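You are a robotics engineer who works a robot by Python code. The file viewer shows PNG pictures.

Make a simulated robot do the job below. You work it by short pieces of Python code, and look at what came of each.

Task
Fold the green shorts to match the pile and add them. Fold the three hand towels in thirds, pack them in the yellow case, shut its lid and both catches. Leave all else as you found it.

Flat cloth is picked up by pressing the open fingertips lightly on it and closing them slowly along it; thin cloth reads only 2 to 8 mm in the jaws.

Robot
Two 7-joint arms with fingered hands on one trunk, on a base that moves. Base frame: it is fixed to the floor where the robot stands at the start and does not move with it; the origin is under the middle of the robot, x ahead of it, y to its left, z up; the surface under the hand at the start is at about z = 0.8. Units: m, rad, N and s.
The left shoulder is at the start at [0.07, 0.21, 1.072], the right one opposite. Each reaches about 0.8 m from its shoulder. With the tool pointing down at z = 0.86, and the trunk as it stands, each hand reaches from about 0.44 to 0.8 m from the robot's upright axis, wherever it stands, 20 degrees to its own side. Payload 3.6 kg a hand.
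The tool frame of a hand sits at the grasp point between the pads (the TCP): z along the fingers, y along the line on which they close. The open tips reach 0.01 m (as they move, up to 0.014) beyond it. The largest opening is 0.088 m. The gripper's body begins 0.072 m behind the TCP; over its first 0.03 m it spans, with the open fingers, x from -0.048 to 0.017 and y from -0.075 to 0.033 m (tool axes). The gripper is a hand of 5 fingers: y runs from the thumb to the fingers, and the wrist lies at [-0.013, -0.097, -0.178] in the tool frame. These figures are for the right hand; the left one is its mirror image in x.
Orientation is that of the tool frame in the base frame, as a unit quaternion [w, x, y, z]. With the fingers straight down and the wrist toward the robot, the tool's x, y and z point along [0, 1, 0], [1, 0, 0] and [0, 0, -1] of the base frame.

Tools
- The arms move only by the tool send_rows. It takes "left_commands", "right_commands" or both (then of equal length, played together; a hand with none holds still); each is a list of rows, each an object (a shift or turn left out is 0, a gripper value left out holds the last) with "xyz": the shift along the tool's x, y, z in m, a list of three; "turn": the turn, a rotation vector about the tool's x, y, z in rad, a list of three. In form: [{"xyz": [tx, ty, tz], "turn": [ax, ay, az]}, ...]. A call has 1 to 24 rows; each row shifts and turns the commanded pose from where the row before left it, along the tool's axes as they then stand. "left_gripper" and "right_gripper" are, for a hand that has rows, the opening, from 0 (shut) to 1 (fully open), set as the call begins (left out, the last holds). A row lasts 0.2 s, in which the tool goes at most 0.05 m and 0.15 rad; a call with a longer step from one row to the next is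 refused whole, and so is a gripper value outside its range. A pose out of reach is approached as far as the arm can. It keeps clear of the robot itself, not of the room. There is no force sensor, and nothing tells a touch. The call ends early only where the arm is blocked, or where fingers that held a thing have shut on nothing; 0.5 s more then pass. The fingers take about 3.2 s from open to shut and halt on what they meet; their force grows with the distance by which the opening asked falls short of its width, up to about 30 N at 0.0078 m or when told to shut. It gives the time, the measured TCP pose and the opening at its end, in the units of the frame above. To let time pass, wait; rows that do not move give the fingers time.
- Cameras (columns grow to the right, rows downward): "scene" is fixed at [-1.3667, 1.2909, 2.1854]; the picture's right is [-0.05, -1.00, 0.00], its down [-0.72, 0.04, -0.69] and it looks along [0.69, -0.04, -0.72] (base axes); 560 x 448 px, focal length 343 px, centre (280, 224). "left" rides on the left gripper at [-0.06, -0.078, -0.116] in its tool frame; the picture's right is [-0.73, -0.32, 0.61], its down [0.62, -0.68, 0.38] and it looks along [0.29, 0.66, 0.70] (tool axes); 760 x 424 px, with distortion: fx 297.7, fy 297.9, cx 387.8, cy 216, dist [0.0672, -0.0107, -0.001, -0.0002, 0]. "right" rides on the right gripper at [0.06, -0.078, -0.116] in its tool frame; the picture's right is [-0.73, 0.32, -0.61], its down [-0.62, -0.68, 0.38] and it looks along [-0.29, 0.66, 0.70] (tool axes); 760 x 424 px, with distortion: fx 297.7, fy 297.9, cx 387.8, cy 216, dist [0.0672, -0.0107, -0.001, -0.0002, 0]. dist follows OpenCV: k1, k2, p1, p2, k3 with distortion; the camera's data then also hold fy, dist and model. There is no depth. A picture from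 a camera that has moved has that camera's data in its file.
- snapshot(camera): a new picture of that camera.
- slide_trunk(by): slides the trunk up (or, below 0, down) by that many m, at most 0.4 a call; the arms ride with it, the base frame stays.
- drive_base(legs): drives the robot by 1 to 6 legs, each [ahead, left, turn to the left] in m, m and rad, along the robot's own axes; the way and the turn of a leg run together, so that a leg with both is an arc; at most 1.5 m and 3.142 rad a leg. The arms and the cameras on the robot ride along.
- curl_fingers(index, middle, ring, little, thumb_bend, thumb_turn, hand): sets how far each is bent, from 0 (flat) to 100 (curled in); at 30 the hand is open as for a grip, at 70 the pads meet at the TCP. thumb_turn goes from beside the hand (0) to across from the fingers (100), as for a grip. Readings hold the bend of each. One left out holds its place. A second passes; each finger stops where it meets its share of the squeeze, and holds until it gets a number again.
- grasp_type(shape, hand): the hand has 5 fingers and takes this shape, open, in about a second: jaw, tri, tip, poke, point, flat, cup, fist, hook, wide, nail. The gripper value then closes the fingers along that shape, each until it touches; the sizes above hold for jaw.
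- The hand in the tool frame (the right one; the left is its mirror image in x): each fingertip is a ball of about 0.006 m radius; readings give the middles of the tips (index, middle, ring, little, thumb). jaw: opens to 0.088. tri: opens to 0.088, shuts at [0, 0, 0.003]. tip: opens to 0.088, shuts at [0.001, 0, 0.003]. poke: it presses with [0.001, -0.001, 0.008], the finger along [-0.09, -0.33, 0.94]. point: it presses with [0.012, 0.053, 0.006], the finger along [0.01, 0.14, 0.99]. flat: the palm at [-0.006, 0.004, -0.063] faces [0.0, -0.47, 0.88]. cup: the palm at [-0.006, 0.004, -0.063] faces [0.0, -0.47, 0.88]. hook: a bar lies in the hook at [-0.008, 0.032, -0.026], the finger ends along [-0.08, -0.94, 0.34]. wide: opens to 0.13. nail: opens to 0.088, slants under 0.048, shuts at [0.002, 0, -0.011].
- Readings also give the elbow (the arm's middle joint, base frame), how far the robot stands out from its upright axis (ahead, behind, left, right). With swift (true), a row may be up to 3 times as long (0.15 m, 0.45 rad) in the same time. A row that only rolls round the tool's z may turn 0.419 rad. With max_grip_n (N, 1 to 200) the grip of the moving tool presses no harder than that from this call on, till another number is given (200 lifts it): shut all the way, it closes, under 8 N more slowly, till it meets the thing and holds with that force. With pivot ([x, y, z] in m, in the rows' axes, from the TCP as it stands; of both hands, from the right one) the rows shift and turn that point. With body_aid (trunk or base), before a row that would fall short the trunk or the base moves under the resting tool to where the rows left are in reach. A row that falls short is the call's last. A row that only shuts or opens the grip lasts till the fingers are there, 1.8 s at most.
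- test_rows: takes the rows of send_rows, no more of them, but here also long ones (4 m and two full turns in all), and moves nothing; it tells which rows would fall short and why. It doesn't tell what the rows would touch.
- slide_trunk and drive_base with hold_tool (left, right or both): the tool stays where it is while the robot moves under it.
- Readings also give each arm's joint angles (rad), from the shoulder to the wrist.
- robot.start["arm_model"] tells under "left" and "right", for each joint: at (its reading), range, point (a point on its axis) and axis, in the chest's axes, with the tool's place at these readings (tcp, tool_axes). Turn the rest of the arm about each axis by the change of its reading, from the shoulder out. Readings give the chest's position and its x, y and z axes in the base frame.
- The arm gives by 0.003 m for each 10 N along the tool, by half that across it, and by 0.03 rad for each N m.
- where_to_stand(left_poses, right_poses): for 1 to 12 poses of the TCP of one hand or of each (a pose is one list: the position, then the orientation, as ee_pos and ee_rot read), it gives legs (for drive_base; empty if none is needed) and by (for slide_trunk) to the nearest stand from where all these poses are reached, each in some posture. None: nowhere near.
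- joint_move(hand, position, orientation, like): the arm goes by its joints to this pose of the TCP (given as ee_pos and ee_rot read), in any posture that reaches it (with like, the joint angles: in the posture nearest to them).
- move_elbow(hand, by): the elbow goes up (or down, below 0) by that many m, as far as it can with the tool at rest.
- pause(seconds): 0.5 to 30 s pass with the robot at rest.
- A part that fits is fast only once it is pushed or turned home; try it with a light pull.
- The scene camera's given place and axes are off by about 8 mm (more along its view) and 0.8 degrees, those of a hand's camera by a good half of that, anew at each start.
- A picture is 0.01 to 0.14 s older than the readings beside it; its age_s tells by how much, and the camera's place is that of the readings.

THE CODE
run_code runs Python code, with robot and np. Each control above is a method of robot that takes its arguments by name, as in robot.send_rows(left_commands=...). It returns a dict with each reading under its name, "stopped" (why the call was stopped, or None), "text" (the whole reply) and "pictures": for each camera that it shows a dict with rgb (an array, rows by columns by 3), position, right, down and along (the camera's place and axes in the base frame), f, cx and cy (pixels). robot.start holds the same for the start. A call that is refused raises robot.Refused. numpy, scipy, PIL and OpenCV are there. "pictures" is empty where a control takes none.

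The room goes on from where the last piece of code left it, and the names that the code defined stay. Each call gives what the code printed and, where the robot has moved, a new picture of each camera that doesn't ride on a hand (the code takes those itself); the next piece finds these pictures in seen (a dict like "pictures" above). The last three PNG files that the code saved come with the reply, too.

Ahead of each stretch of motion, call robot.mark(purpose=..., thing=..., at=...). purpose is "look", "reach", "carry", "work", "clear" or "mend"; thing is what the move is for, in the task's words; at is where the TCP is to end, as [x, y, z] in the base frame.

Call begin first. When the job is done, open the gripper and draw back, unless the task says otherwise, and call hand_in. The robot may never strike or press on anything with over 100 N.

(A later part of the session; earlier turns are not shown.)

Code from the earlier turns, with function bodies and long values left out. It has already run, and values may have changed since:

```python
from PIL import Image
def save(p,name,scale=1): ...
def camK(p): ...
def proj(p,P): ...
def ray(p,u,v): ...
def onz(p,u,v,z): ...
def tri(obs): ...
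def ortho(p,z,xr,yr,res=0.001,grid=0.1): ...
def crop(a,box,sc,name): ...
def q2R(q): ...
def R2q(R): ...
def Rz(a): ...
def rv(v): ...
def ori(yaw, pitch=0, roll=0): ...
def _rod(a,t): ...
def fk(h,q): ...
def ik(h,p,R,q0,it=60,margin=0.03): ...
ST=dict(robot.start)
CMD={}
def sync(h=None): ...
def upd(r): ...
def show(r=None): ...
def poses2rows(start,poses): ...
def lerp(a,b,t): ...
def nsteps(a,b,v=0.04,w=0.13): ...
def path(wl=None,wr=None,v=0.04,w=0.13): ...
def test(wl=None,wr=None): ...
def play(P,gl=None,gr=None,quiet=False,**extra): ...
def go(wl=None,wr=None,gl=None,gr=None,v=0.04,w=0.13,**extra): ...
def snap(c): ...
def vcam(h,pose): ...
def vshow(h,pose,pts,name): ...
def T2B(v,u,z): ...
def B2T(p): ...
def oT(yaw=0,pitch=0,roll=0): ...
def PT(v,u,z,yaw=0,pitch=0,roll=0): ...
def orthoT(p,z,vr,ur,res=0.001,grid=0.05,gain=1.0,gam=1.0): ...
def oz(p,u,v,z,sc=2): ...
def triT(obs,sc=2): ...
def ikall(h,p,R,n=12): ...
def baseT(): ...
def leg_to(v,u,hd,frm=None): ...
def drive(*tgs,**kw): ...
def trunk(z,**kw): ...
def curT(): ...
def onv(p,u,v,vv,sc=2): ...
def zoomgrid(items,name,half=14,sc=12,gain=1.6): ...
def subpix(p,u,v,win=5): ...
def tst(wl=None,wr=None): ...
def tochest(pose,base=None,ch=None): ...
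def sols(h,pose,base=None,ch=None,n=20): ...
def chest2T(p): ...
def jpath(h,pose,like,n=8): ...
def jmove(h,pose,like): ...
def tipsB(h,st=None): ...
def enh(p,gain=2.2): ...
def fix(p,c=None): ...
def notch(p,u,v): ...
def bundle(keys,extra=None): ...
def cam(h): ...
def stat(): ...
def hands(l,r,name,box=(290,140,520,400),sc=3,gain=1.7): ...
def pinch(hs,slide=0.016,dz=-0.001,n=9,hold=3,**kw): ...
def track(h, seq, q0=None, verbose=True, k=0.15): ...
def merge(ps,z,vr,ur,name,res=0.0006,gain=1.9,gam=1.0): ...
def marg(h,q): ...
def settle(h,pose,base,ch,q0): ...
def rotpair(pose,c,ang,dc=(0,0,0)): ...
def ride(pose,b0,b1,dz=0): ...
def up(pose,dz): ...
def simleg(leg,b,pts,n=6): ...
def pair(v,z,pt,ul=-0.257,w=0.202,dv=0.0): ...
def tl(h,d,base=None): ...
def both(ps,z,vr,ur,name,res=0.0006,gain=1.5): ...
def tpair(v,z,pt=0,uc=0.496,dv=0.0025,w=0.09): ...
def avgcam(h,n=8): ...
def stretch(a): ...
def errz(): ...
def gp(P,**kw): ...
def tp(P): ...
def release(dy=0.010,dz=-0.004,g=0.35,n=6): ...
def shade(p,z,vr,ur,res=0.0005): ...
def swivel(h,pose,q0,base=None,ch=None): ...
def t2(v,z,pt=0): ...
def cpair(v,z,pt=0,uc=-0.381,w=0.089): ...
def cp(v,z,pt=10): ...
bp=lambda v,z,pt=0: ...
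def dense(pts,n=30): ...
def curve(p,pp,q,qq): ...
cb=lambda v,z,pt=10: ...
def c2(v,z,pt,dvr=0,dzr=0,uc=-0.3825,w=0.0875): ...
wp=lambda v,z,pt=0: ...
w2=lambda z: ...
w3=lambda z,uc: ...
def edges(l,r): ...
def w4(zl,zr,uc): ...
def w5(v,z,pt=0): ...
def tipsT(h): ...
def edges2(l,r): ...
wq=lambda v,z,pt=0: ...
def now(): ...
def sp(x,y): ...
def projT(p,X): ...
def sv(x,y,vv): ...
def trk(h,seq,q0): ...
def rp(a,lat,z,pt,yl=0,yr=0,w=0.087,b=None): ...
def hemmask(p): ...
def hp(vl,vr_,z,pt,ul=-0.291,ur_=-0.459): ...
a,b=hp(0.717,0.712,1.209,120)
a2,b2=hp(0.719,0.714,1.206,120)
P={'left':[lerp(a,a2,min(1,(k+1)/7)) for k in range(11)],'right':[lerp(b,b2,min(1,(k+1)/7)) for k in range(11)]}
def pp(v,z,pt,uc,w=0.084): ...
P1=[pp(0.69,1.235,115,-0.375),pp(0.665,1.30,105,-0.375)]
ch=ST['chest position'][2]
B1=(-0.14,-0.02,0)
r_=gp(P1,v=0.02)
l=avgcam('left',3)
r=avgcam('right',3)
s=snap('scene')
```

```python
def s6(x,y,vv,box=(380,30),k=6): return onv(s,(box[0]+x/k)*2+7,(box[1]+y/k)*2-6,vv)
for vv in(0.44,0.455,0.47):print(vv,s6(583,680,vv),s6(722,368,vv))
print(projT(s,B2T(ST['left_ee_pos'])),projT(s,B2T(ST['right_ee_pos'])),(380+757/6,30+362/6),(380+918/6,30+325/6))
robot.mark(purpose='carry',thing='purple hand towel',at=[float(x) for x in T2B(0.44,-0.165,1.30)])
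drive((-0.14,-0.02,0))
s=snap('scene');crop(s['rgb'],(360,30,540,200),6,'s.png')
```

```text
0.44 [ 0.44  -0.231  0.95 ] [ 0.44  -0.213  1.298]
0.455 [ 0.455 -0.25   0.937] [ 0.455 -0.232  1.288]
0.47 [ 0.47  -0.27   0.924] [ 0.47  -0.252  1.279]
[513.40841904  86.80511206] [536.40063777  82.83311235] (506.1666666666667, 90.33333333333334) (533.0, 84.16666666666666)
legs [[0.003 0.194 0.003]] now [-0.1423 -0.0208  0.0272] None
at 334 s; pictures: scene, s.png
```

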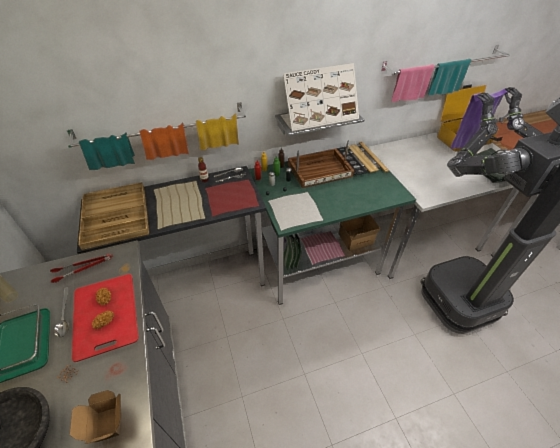

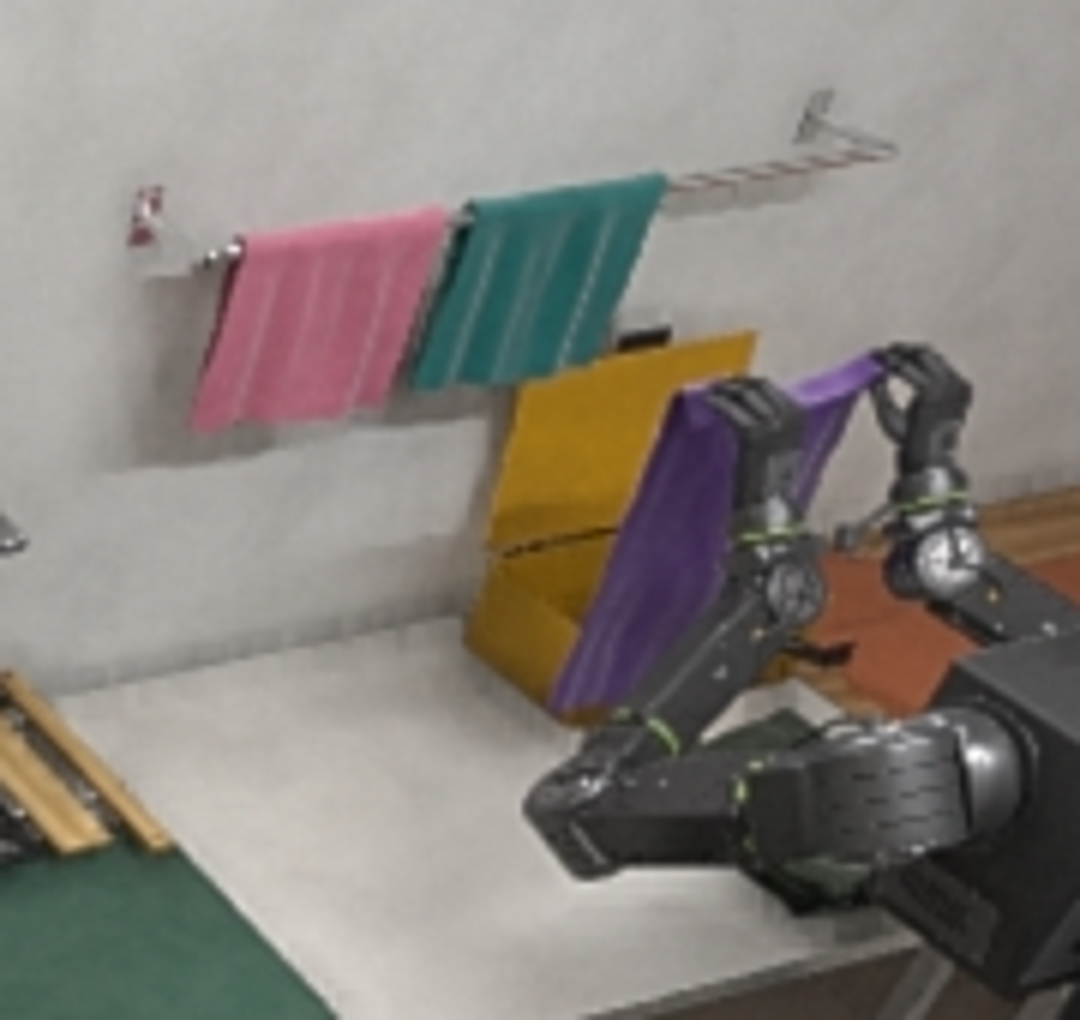

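```python
uc=-0.02
PA=[pp(0.52,1.285,92,-0.055),pp(0.605,1.225,62,uc),pp(0.64,1.17,50,uc),pp(0.61,1.152,46,uc),pp(0.49,1.04,29,uc),pp(0.37,0.928,14,uc)]
PB=[pp(0.41,0.918,8,uc),pp(0.465,0.882,-2,uc),pp(0.492,0.84,-10,uc)]
t=tp(PA+PB);print(t)
if t.startswith('every row'):
    robot.mark(purpose='work',thing='purple hand towel',at=[float(x) for x in T2B(0.495,uc,0.825)])
    r_=gp(PA,v=[0.035,0.03,0.02,0.015,0.028,0.028],w=0.12)
    stat();print(ST['left_joint angles'],ST['right_joint angles'],ST['chest position'])
    l=avgcam('left',3);r=avgcam('right',3);save(l,'l.png',2);save(r,'r.png',2)
    s=snap('scene');crop(s['rgb'],(360,60,510,210),7,'s.png')
```

```text
every row is in reach
left [0.3705 0.0636 0.9278] err [ 0.0005 -0.0004 -0.0002] rot [-0.    -0.003 -0.002] op 0.0 tips [[-0.0038, -0.0002, 0.0031], [0.009, -0.0011, 0.0032], [0.0029, -0.0097, 0.0045]]
right [ 0.3711 -0.1054  0.928 ] err [ 0.0011 -0.0014  0.    ] rot [0.001 0.004 0.001] op 0.0 tips [[0.0006, 0.005, 0.0042], [-0.01, 0.0028, 0.004], [-0.0023, -0.0093, 0.0044]]
[0.323, 0.326, -0.677, 2.049, -0.129, -1.41, 0.754] [0.846, 0.653, -1.304, 2.054, 0.117, -1.412, 1.342] [-0.1272, -0.0555, 1.2392]
at 344 s; pictures: scene, l.png, r.png, s.png
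```

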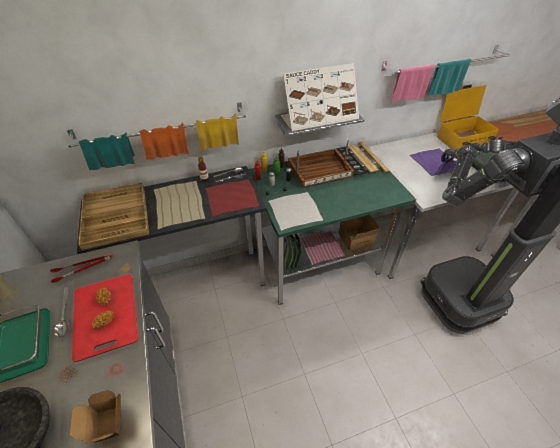

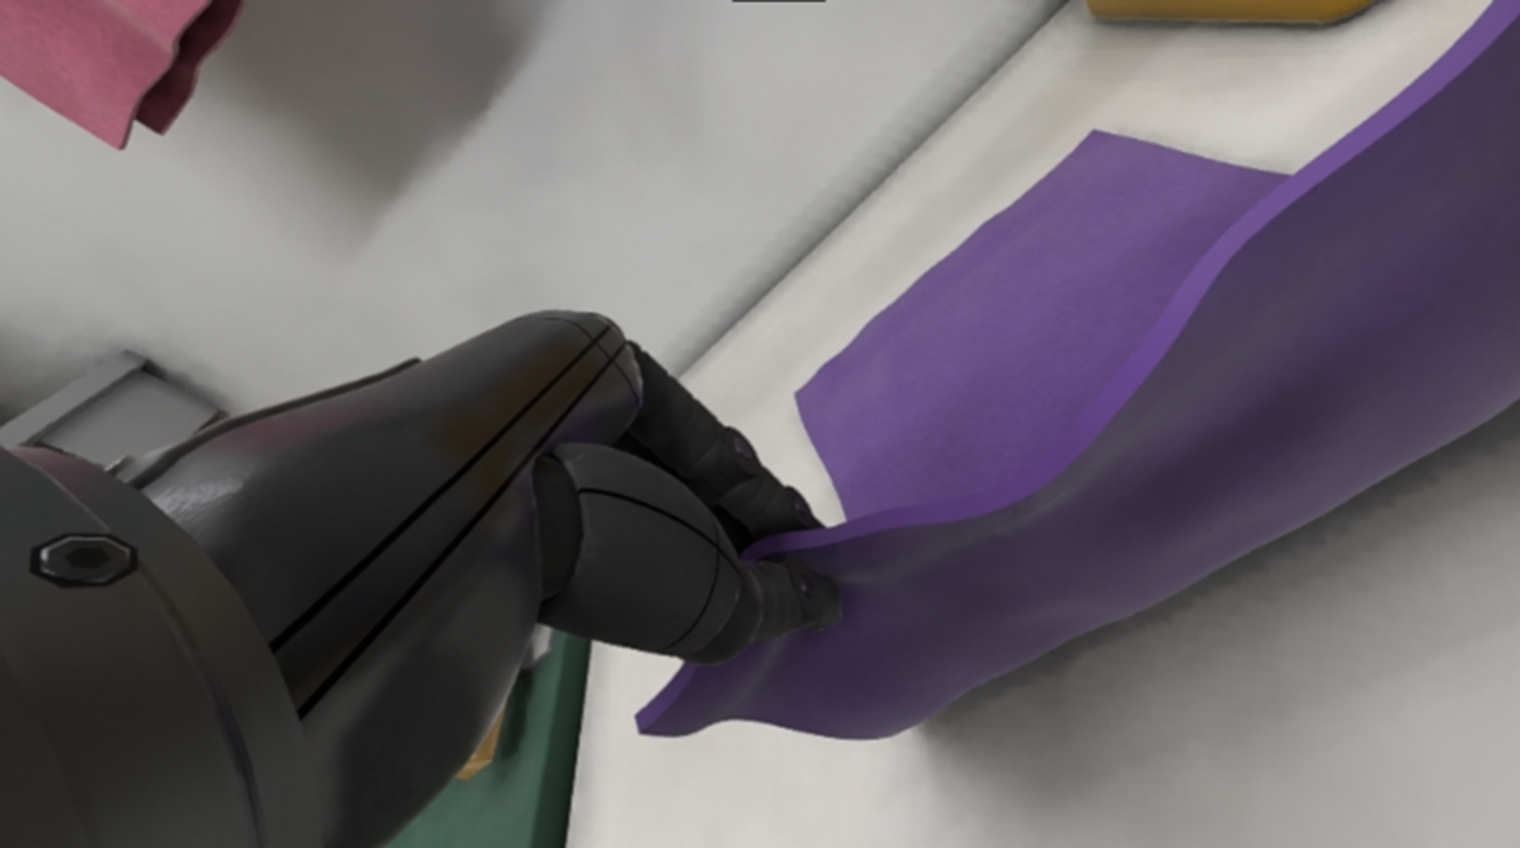

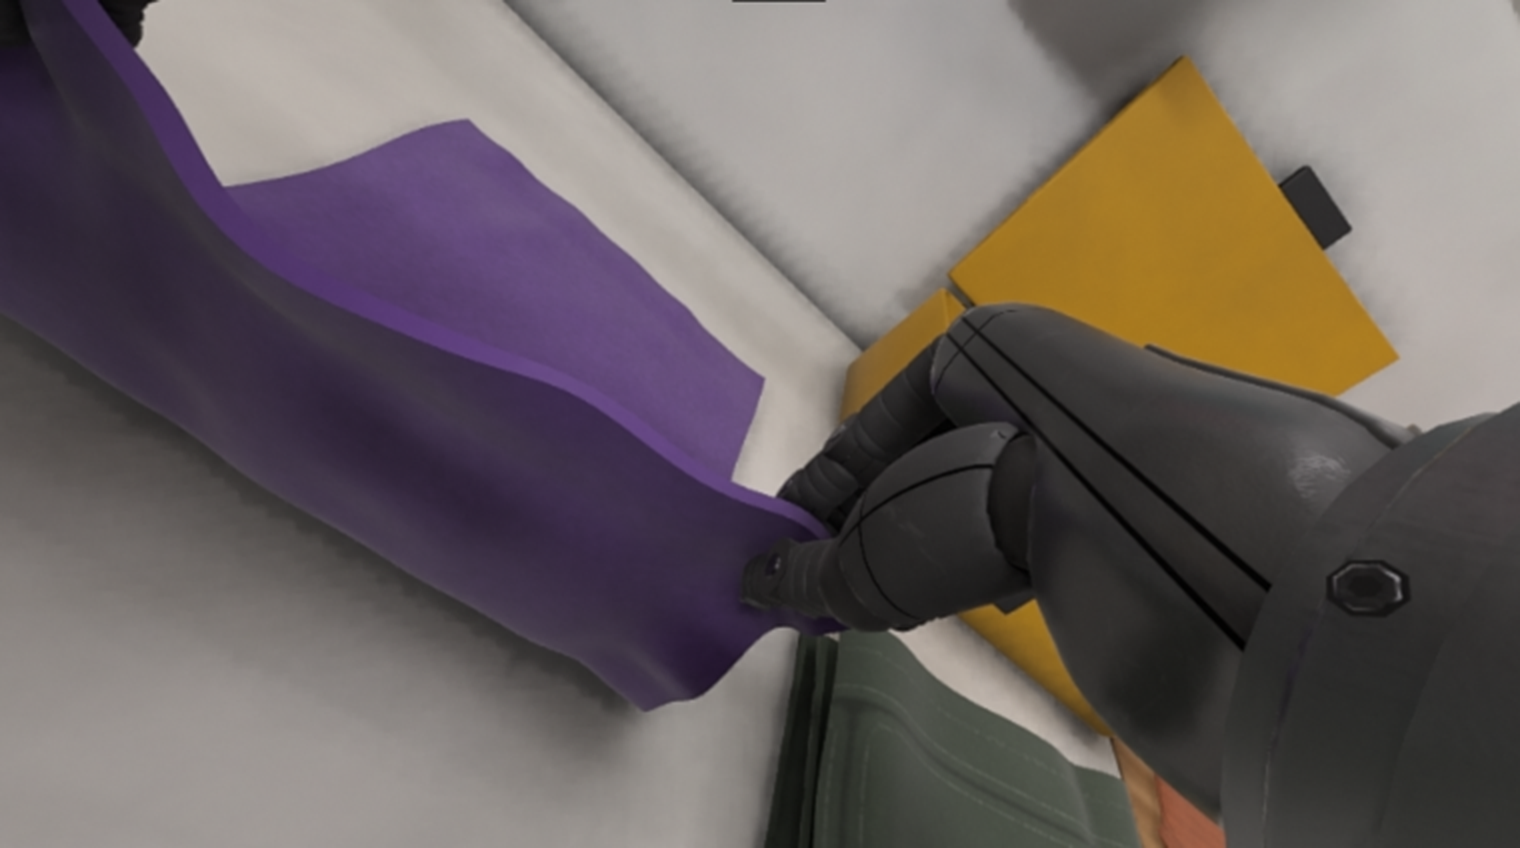

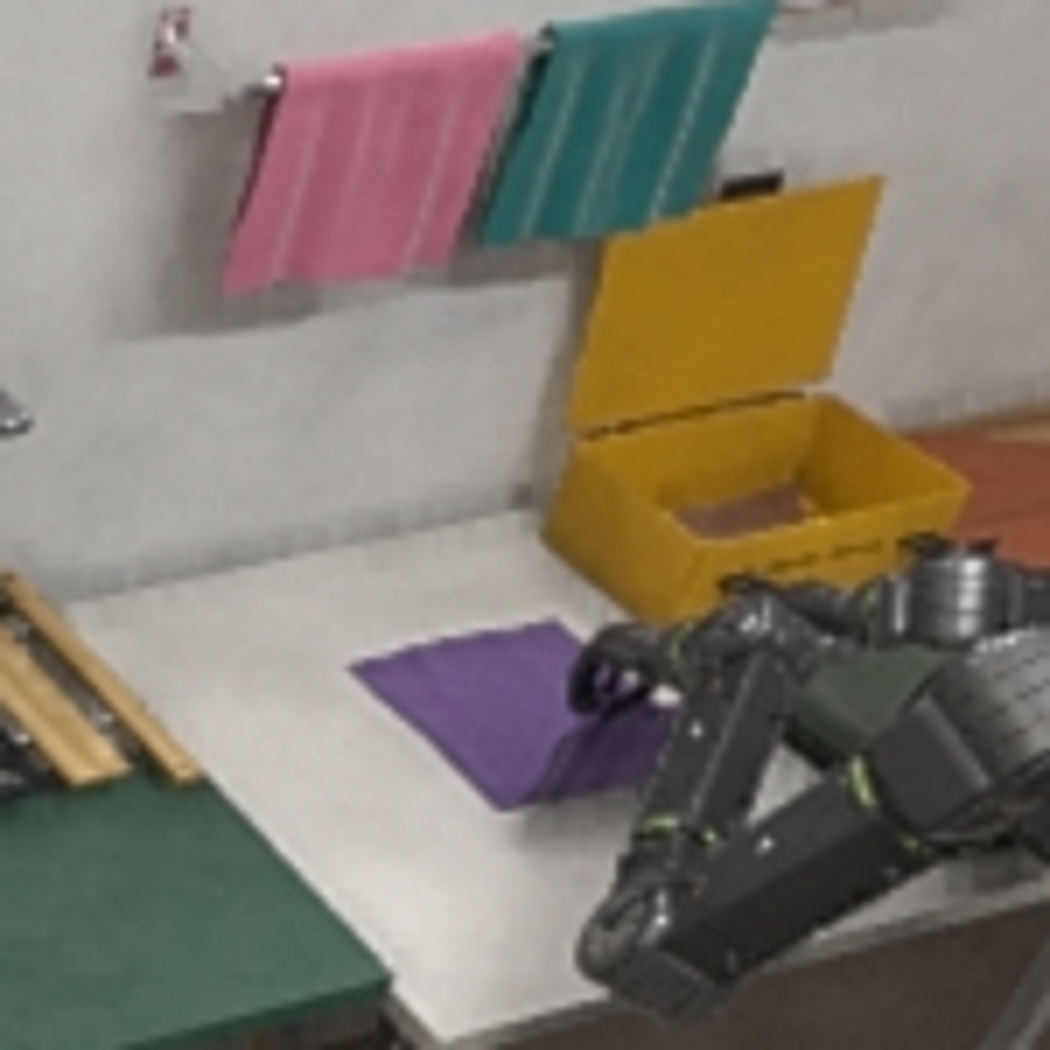

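```python
print(triT([(l,796,398),(r,468,120)]),triT([(l,1095,130),(r,764,379)]))
print(oz(l,796,398,0.805),oz(r,764,379,0.805),oz(l,960,700,0.815),oz(l,1300,525,0.815),oz(r,300,512,0.815),oz(r,575,660,0.815),oz(r,645,712,0.83))
print(B2T(ST['left_elbow']),B2T(ST['right_elbow']))
print(tp(PB))
```

```text
(array([0.6481, 0.1098, 0.7992]), [0.0031, 0.0031]) (array([ 0.6232, -0.1332,  0.8166]), [0.001, 0.001])
[0.6326 0.1066 0.805 ] [ 0.6455 -0.1388  0.805 ] [0.3791 0.0803 0.815 ] [ 0.3744 -0.0375  0.815 ] [ 0.3769 -0.0055  0.815 ] [ 0.3811 -0.1035  0.815 ] [ 0.3701 -0.1301  0.83  ]
[0.04458164 0.27301553 0.965     ] [ 0.13066863 -0.39322094  1.072     ]
every row is in reach
at 344 s; pictures: scene
```

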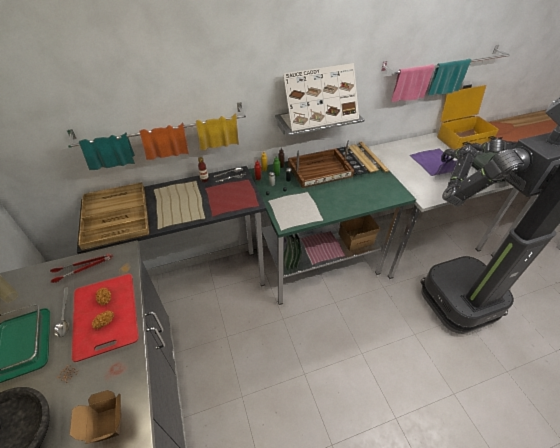

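```python
PB=[pp(0.41,0.922,8,uc),pp(0.47,0.893,-2,uc),pp(0.508,0.852,-10,uc),pp(0.521,0.824,-15,uc)]
t=tp(PB);print(t)
robot.mark(purpose='work',thing='purple hand towel',at=[float(x) for x in T2B(0.521,uc,0.824)])
r_=gp(PB,v=[0.02,0.02,0.018,0.012],w=0.10)
stat()
l=avgcam('left',3);r=avgcam('right',3);save(l,'l.png',2);save(r,'r.png',2)
```

```text
every row is in reach
left [0.5224 0.063  0.8236] err [ 0.0014 -0.001  -0.0004] rot [-0.005  0.004  0.004] op 0.0 tips [[-0.0038, -0.0002, 0.0031], [0.009, -0.0011, 0.0032], [0.0029, -0.0097, 0.0045]]
right [ 0.5217 -0.105   0.8234] err [ 0.0007 -0.001  -0.0006] rot [-0.002 -0.002  0.008] op 0.0 tips [[0.0006, 0.005, 0.0042], [-0.01, 0.0028, 0.004], [-0.0023, -0.0093, 0.0044]]
at 348 s; pictures: scene, l.png, r.png
```

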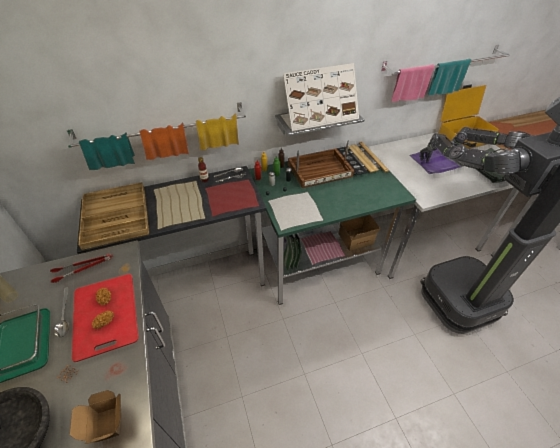

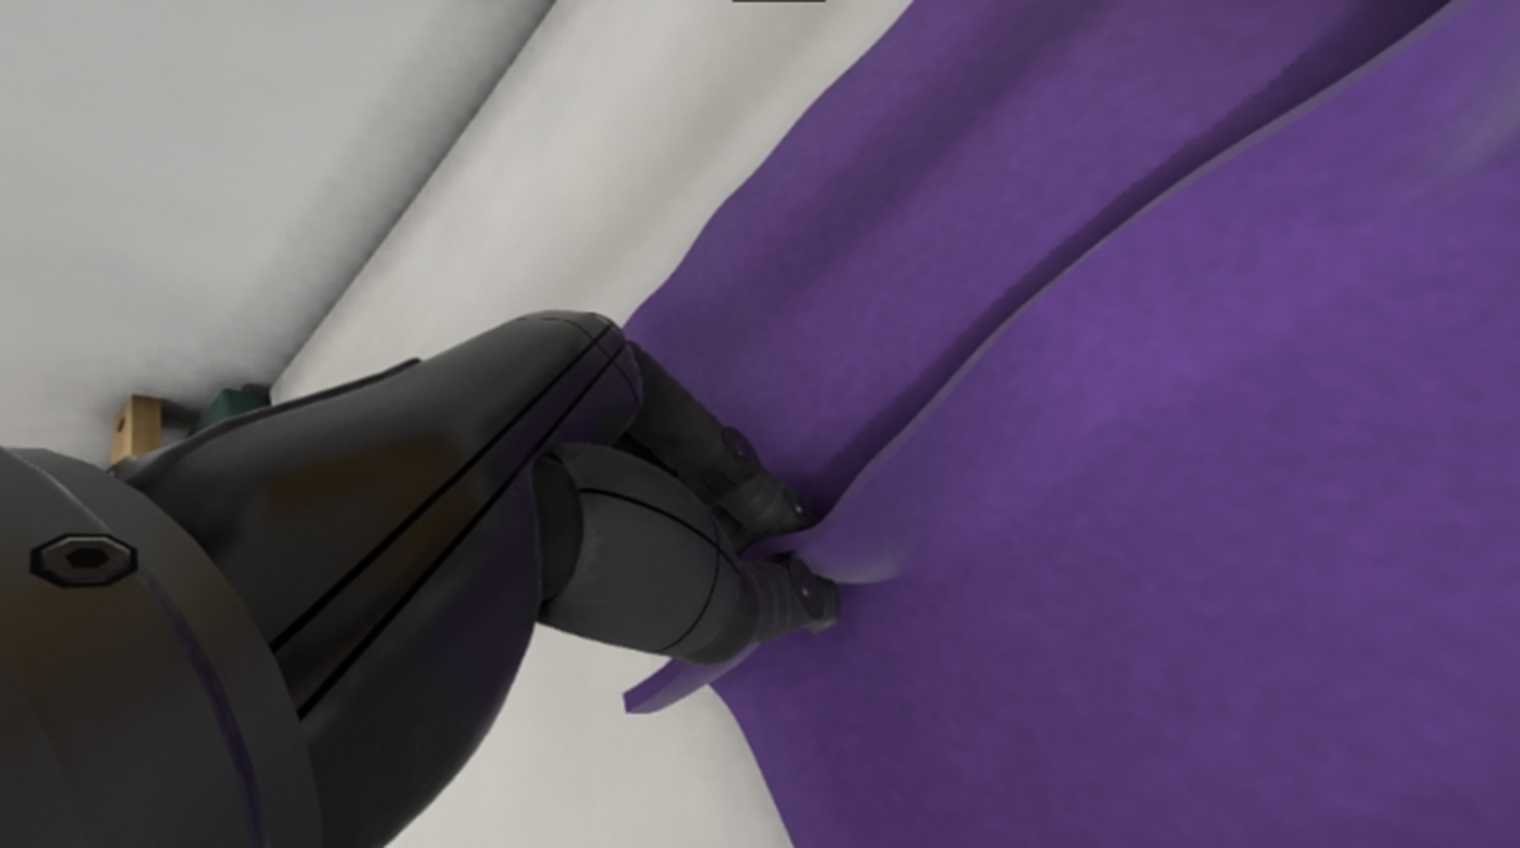

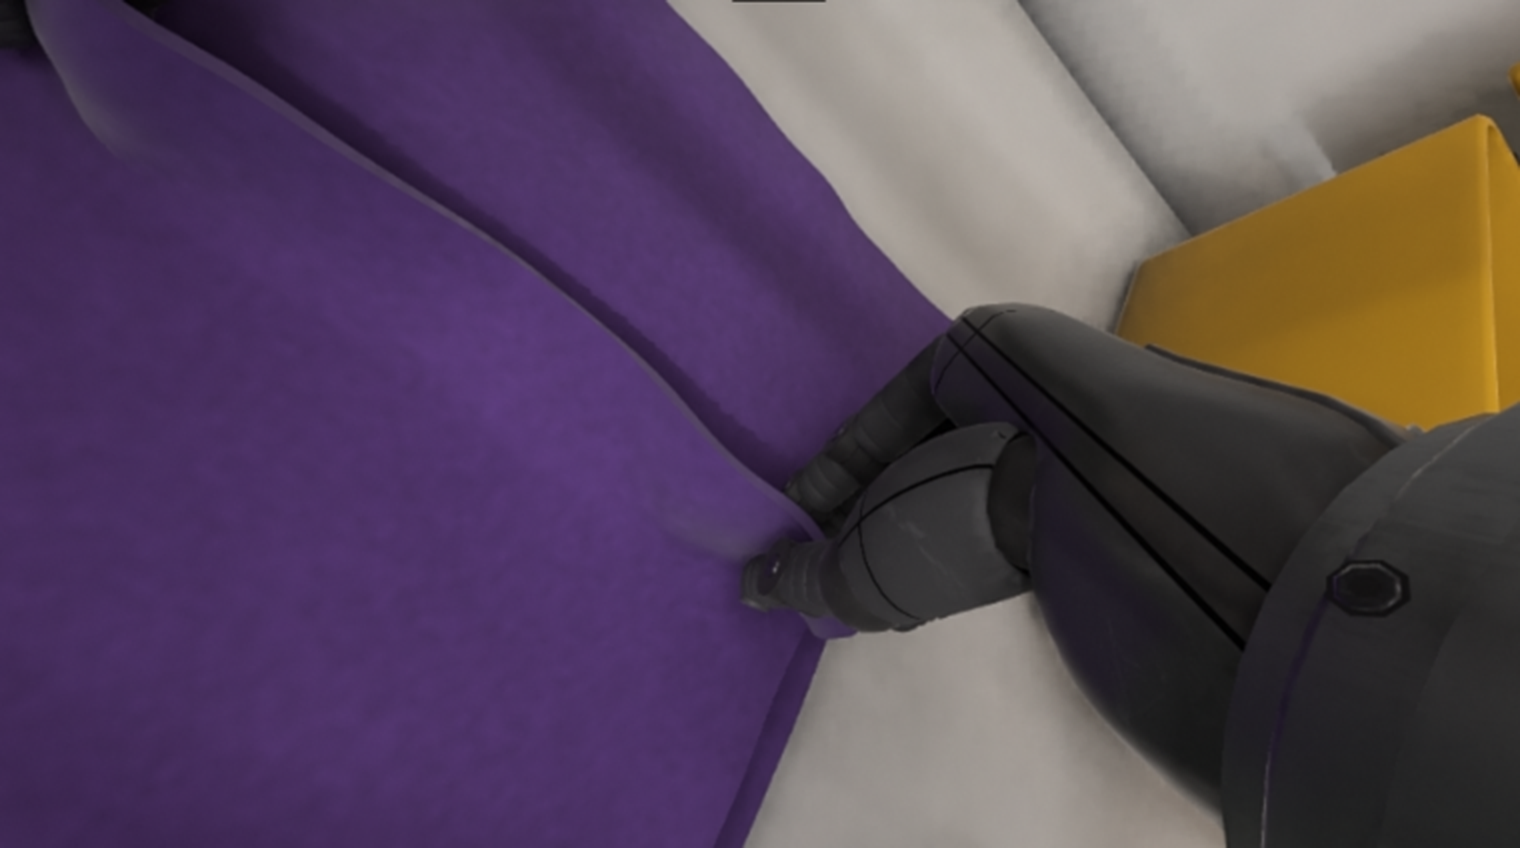

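```python
robot.mark(purpose='clear',thing='purple hand towel',at=[float(x) for x in T2B(0.42,-0.10,1.0)])
gp([pp(0.545,0.826,-15,uc)],gl=0.45,gr=0.45,v=0.004)
P=[pp(0.548,0.86,-12,uc),pp(0.47,0.97,3,-0.05,0.087)]
print(tp(P))
gp(P,v=[0.02,0.035])
stat();print(ST['left_joint angles'],ST['right_joint angles'])
l=avgcam('left',3);r=avgcam('right',3);save(l,'l.png',2);save(r,'r.png',2)
both([l,r],0.81,(0.34,0.70),(-0.20,0.18),'o.png',0.0006,1.4)
```

```text
every row is in reach
left [0.452  0.036  0.9691] err [-0.018  -0.001  -0.0009] rot [0.005 0.003 0.002] op 0.04 tips [[-0.0051, 0.0259, 0.0034], [0.0095, 0.0251, 0.0027], [-0.0001, -0.0269, 0.0016]]
right [ 0.4536 -0.1384  0.9683] err [-0.0164 -0.0014 -0.0017] rot [-0.002  0.001  0.002] op 0.0387 tips [[0.0053, 0.0248, 0.004], [-0.0099, 0.0264, 0.0046], [0.0, -0.0265, 0.0026]]
[1.049, 0.422, -1.18, 1.655, 0.49, -1.415, 1.079] [1.107, 0.628, -1.262, 1.733, 0.592, -1.3, 1.1]
at 352 s; pictures: scene, l.png, r.png, o.png
```

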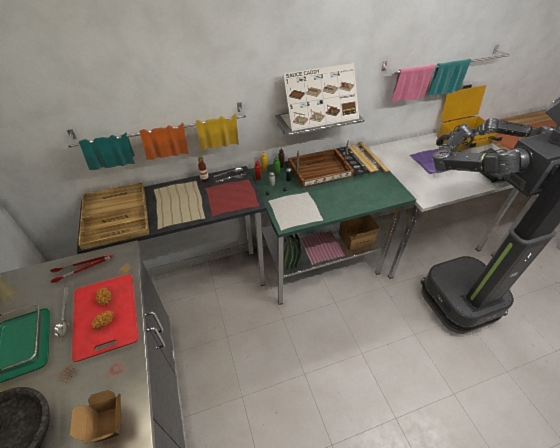

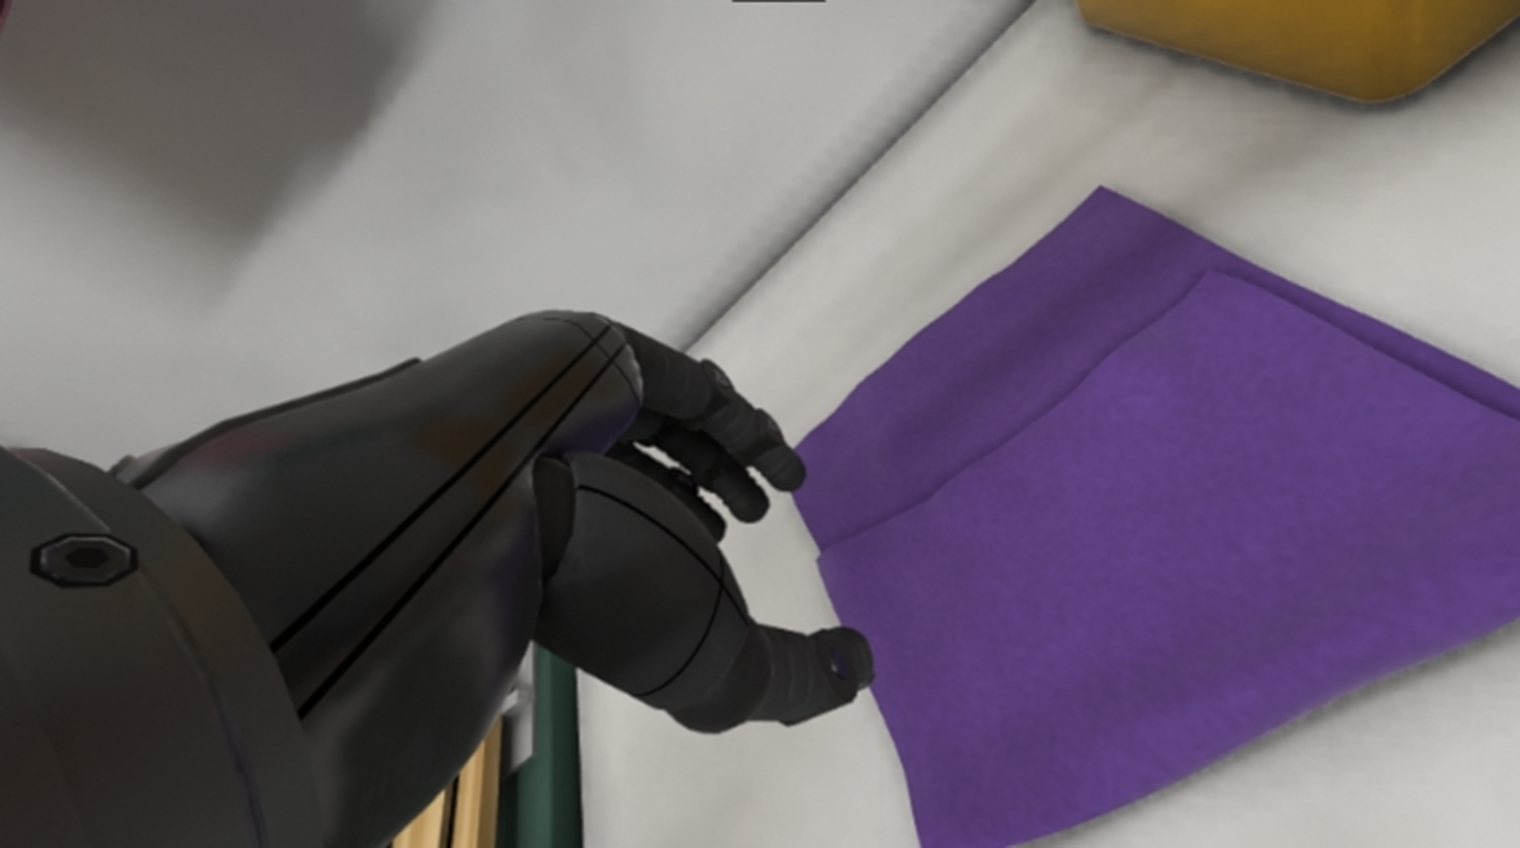

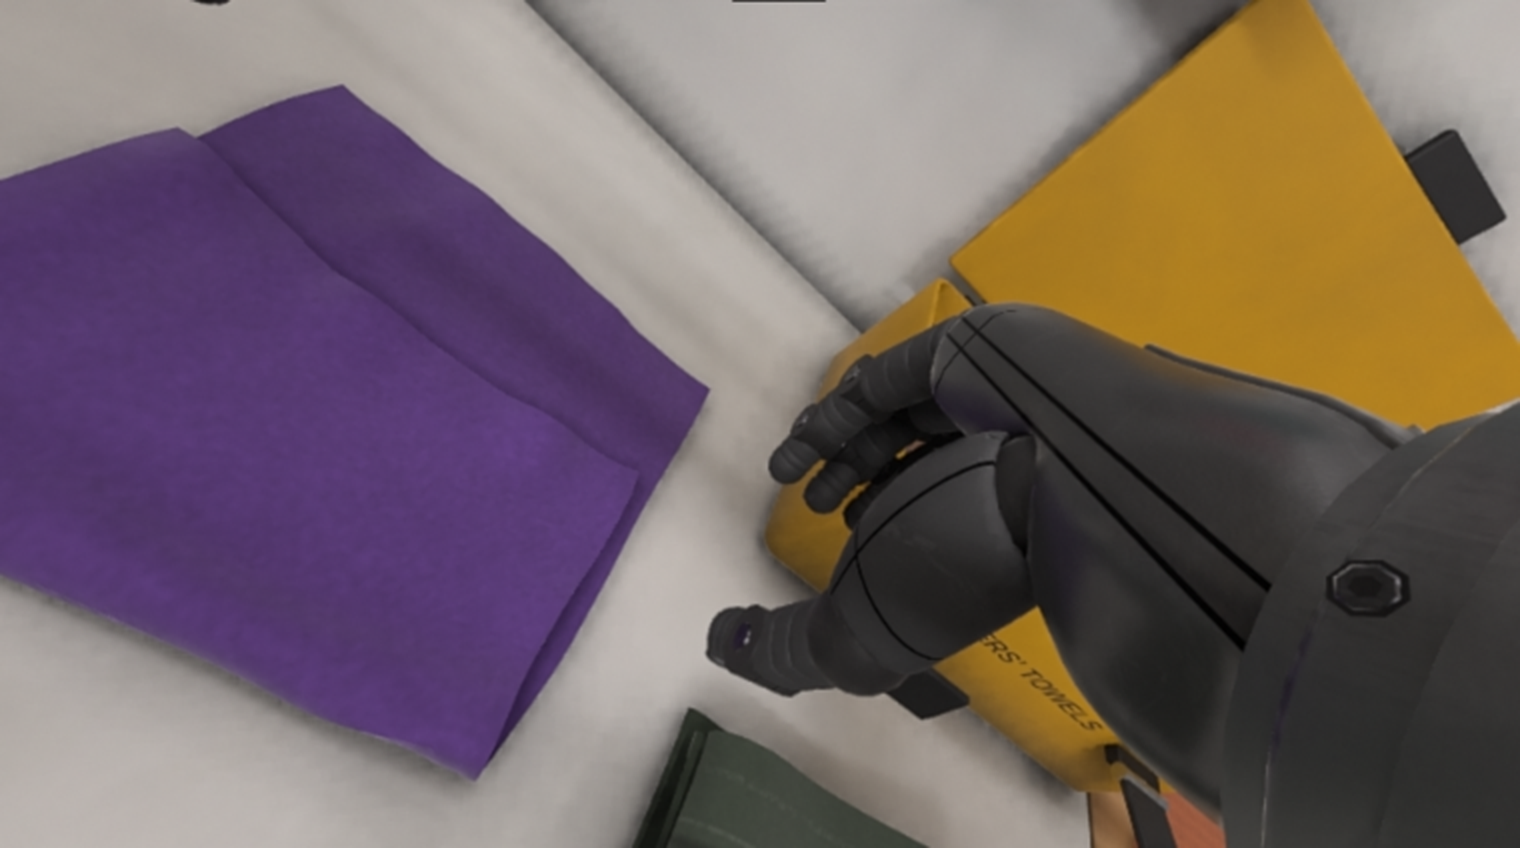

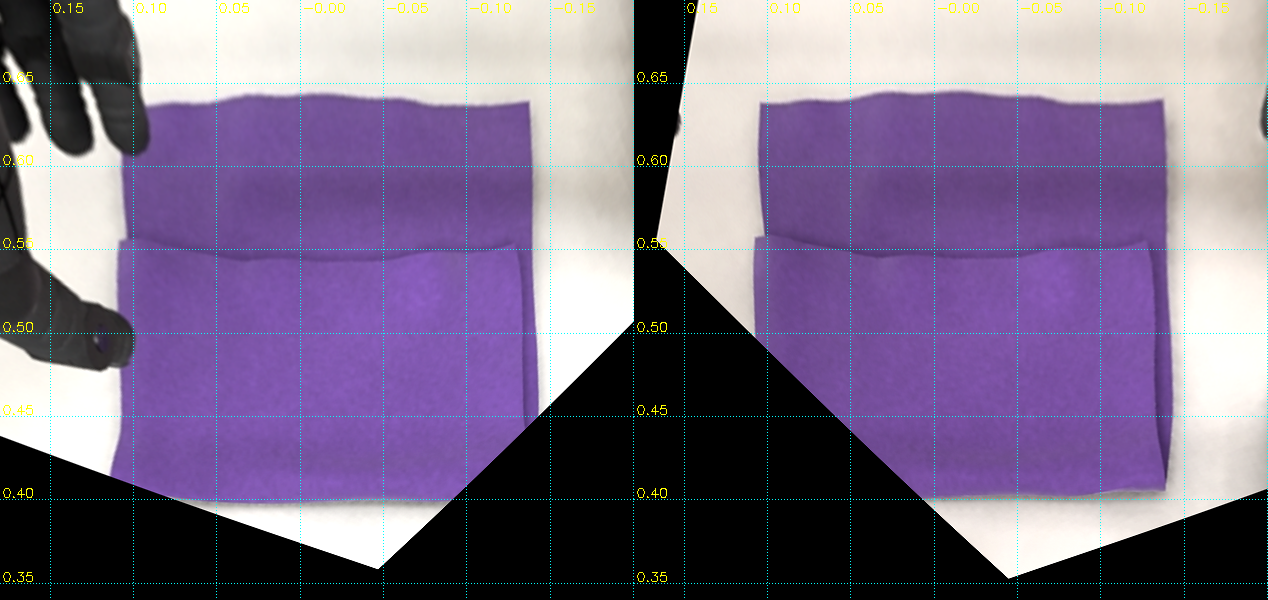

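```python
print(ST['text']);print(baseT());print(CMD['left'][0],CMD['right'][0])
```

```text
time: 352.4
left_ee_pos: [0.4259, 0.1555, 0.9691]
left_ee_rot: [0.013, 0.606, 0.795, 0.02]
left_opening: 0.04
left_shape: jaw
left_bend: [52.0, 52.0, 53.0, 52.0, 52.0, 100.0]
left_fingertips: [[-0.0051, 0.0259, 0.0034], [0.0095, 0.0251, 0.0027], [0.0244, 0.025, -0.0002], [0.0359, 0.028, -0.0107], [-0.0001, -0.0269, 0.0016]]
left_joint angles: [1.049, 0.422, -1.18, 1.655, 0.49, -1.415, 1.079]
left_elbow: [0.101, 0.332, 1.105]
right_ee_pos: [0.4741, -0.0121, 0.9683]
right_ee_rot: [0.016, 0.606, 0.795, 0.022]
right_opening: 0.0387
right_shape: jaw
right_bend: [52.0, 52.0, 52.0, 52.0, 53.0, 100.0]
right_fingertips: [[0.0053, 0.0248, 0.004], [-0.0099, 0.0264, 0.0046], [-0.0232, 0.0263, 0.0007], [-0.0364, 0.0274, -0.0107], [0.0, -0.0265, 0.0026]]
right_joint angles: [1.107, 0.628, -1.262, 1.733, 0.592, -1.3, 1.1]
right_elbow: [0.268, -0.327, 1.13]
left joints allow a turn about the tool's z of: [1.92, -1.396]
right joints allow a turn about the tool's z of: [1.571, -1.92]
trunk travel left (down, up): [-0.775, 0.165]
robot x, y, heading: [-0.1316, -0.0581, 0.271]
stands out: [0.65, 0.27, 0.38, 0.44]
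chest position: [-0.126, -0.0552, 1.2398]
chest axes: [[0.9631, 0.2692, -0.0035], [-0.2692, 0.9631, 0.0002], [0.0034, 0.0007, 1.0]]
[-0.14234032 -0.02081836  0.02715625]
[0.44301849 0.16125636 0.97      ] [ 0.48951797 -0.00641534  0.97      ]
at 352 s; pictures: none, as the robot has not moved
```

```python
sync()
def play(P,gl=None,gr=None,quiet=False,**extra):
    n=len(next(iter(P.values())));nch=int(np.ceil(n/24));sz=int(np.ceil(n/nch))
    for i in range(0,n,sz):
        kw=dict(extra)
        for h in P: kw[h+'_commands']=poses2rows(CMD[h],P[h][i:i+sz])
        if gl is not None and 'left' in P:kw['left_gripper']=gl
        if gr is not None and 'right' in P:kw['right_gripper']=gr
        r=upd(robot.send_rows(**kw))
        for h in P: CMD[h]=P[h][i:i+sz][-1]
        odd=[(k,v) for k,v in r.items() if k not in robot.start and k not in('pictures','text','stopped')]
        if r['stopped'] or any('reach' in k for k,v in odd):
            print('STOP',r['stopped'],odd);sync();r['stopped']=r['stopped'] or 'short';return r
        if odd:print('note',odd)
    return r
P=[rp(0.555,-0.165,0.995,8,w=0.0885)]
t=tp(P);print(t)
for h,i in(('left',0),('right',1)): track(h,[(p[i],None,None) for p in P])
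if t.startswith('every row'):
    robot.mark(purpose='mend',thing='brown napkin',at=[float(x) for x in T2B(0.645,-0.381,0.995)])
    gp(P,v=0.04);stat();print(ST['left_joint angles'],ST['right_joint angles'])
```

```text
every row is in reach
   left [ 1.48  0.12 -1.72  1.59  0.68 -1.39  1.62] err 0.000 elbow [ 0.37  0.22 -0.03]
   right [ 1.15  1.1  -1.33  2.    0.67 -1.06  1.07] err 0.000 elbow [ 0.22 -0.47 -0.06]
note [("left joints allow a turn about the tool's z of", [2.269, -0.873]), ("right joints allow a turn about the tool's z of", [0.349, -2.443])]
left [ 0.4138 -0.0966  0.9944] err [ 0.0012  0.0007 -0.0006] rot [-0.007 -0.001  0.   ] op 0.04 tips [[-0.0051, 0.0259, 0.0034], [0.0095, 0.0251, 0.0027], [-0.0001, -0.0269, 0.0016]]
right [ 0.4132 -0.2736  0.9952] err [0.0006 0.0007 0.0002] rot [ 0.004 -0.     0.002] op 0.0387 tips [[0.0053, 0.0248, 0.004], [-0.0099, 0.0264, 0.0046], [0.0, -0.0265, 0.0026]]
[1.461, 0.124, -1.7, 1.597, 0.651, -1.412, 1.614] [1.059, 1.096, -1.215, 2.002, 0.668, -1.098, 1.033]
at 354 s; pictures: scene
```

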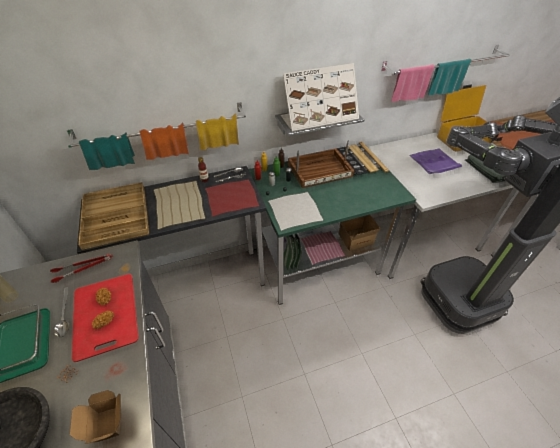

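```python
def play(P,gl=None,gr=None,quiet=False,**extra):
    n=len(next(iter(P.values())));nch=int(np.ceil(n/24));sz=int(np.ceil(n/nch))
    for i in range(0,n,sz):
        kw=dict(extra)
        for h in P: kw[h+'_commands']=poses2rows(CMD[h],P[h][i:i+sz])
        if gl is not None and 'left' in P:kw['left_gripper']=gl
        if gr is not None and 'right' in P:kw['right_gripper']=gr
        r=upd(robot.send_rows(**kw))
        for h in P: CMD[h]=P[h][i:i+sz][-1]
        odd=[(k,v) for k,v in r.items() if k not in robot.start and k not in('pictures','text','stopped') and 'allow a turn' not in k]
        if r['stopped'] or any('reach' in k for k,v in odd):
            print('STOP',r['stopped'],odd);sync();r['stopped']=r['stopped'] or 'short';return r
        if odd:print('note',odd)
    return r
drive((0.09,-0.212,0))
curT()
l=avgcam('left',6);r=avgcam('right',6)
for p,n in((l,'l.png'),(r,'r.png')): Image.fromarray(enh(p,1.5)).resize((1520,848),Image.LANCZOS).save(n)
both([l,r],0.832,(0.58,0.79),(-0.55,-0.21),'o.png',0.0005,1.7)
```

```text
legs [[ 0.232 -0.191 -0.   ]] now [ 0.0903 -0.2152  0.3709] None
left [ 0.6446 -0.2879  0.9948] open 0.04
right [ 0.6449 -0.4645  0.9951] open 0.0387
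at 357 s; pictures: scene, l.png, r.png, o.png
```

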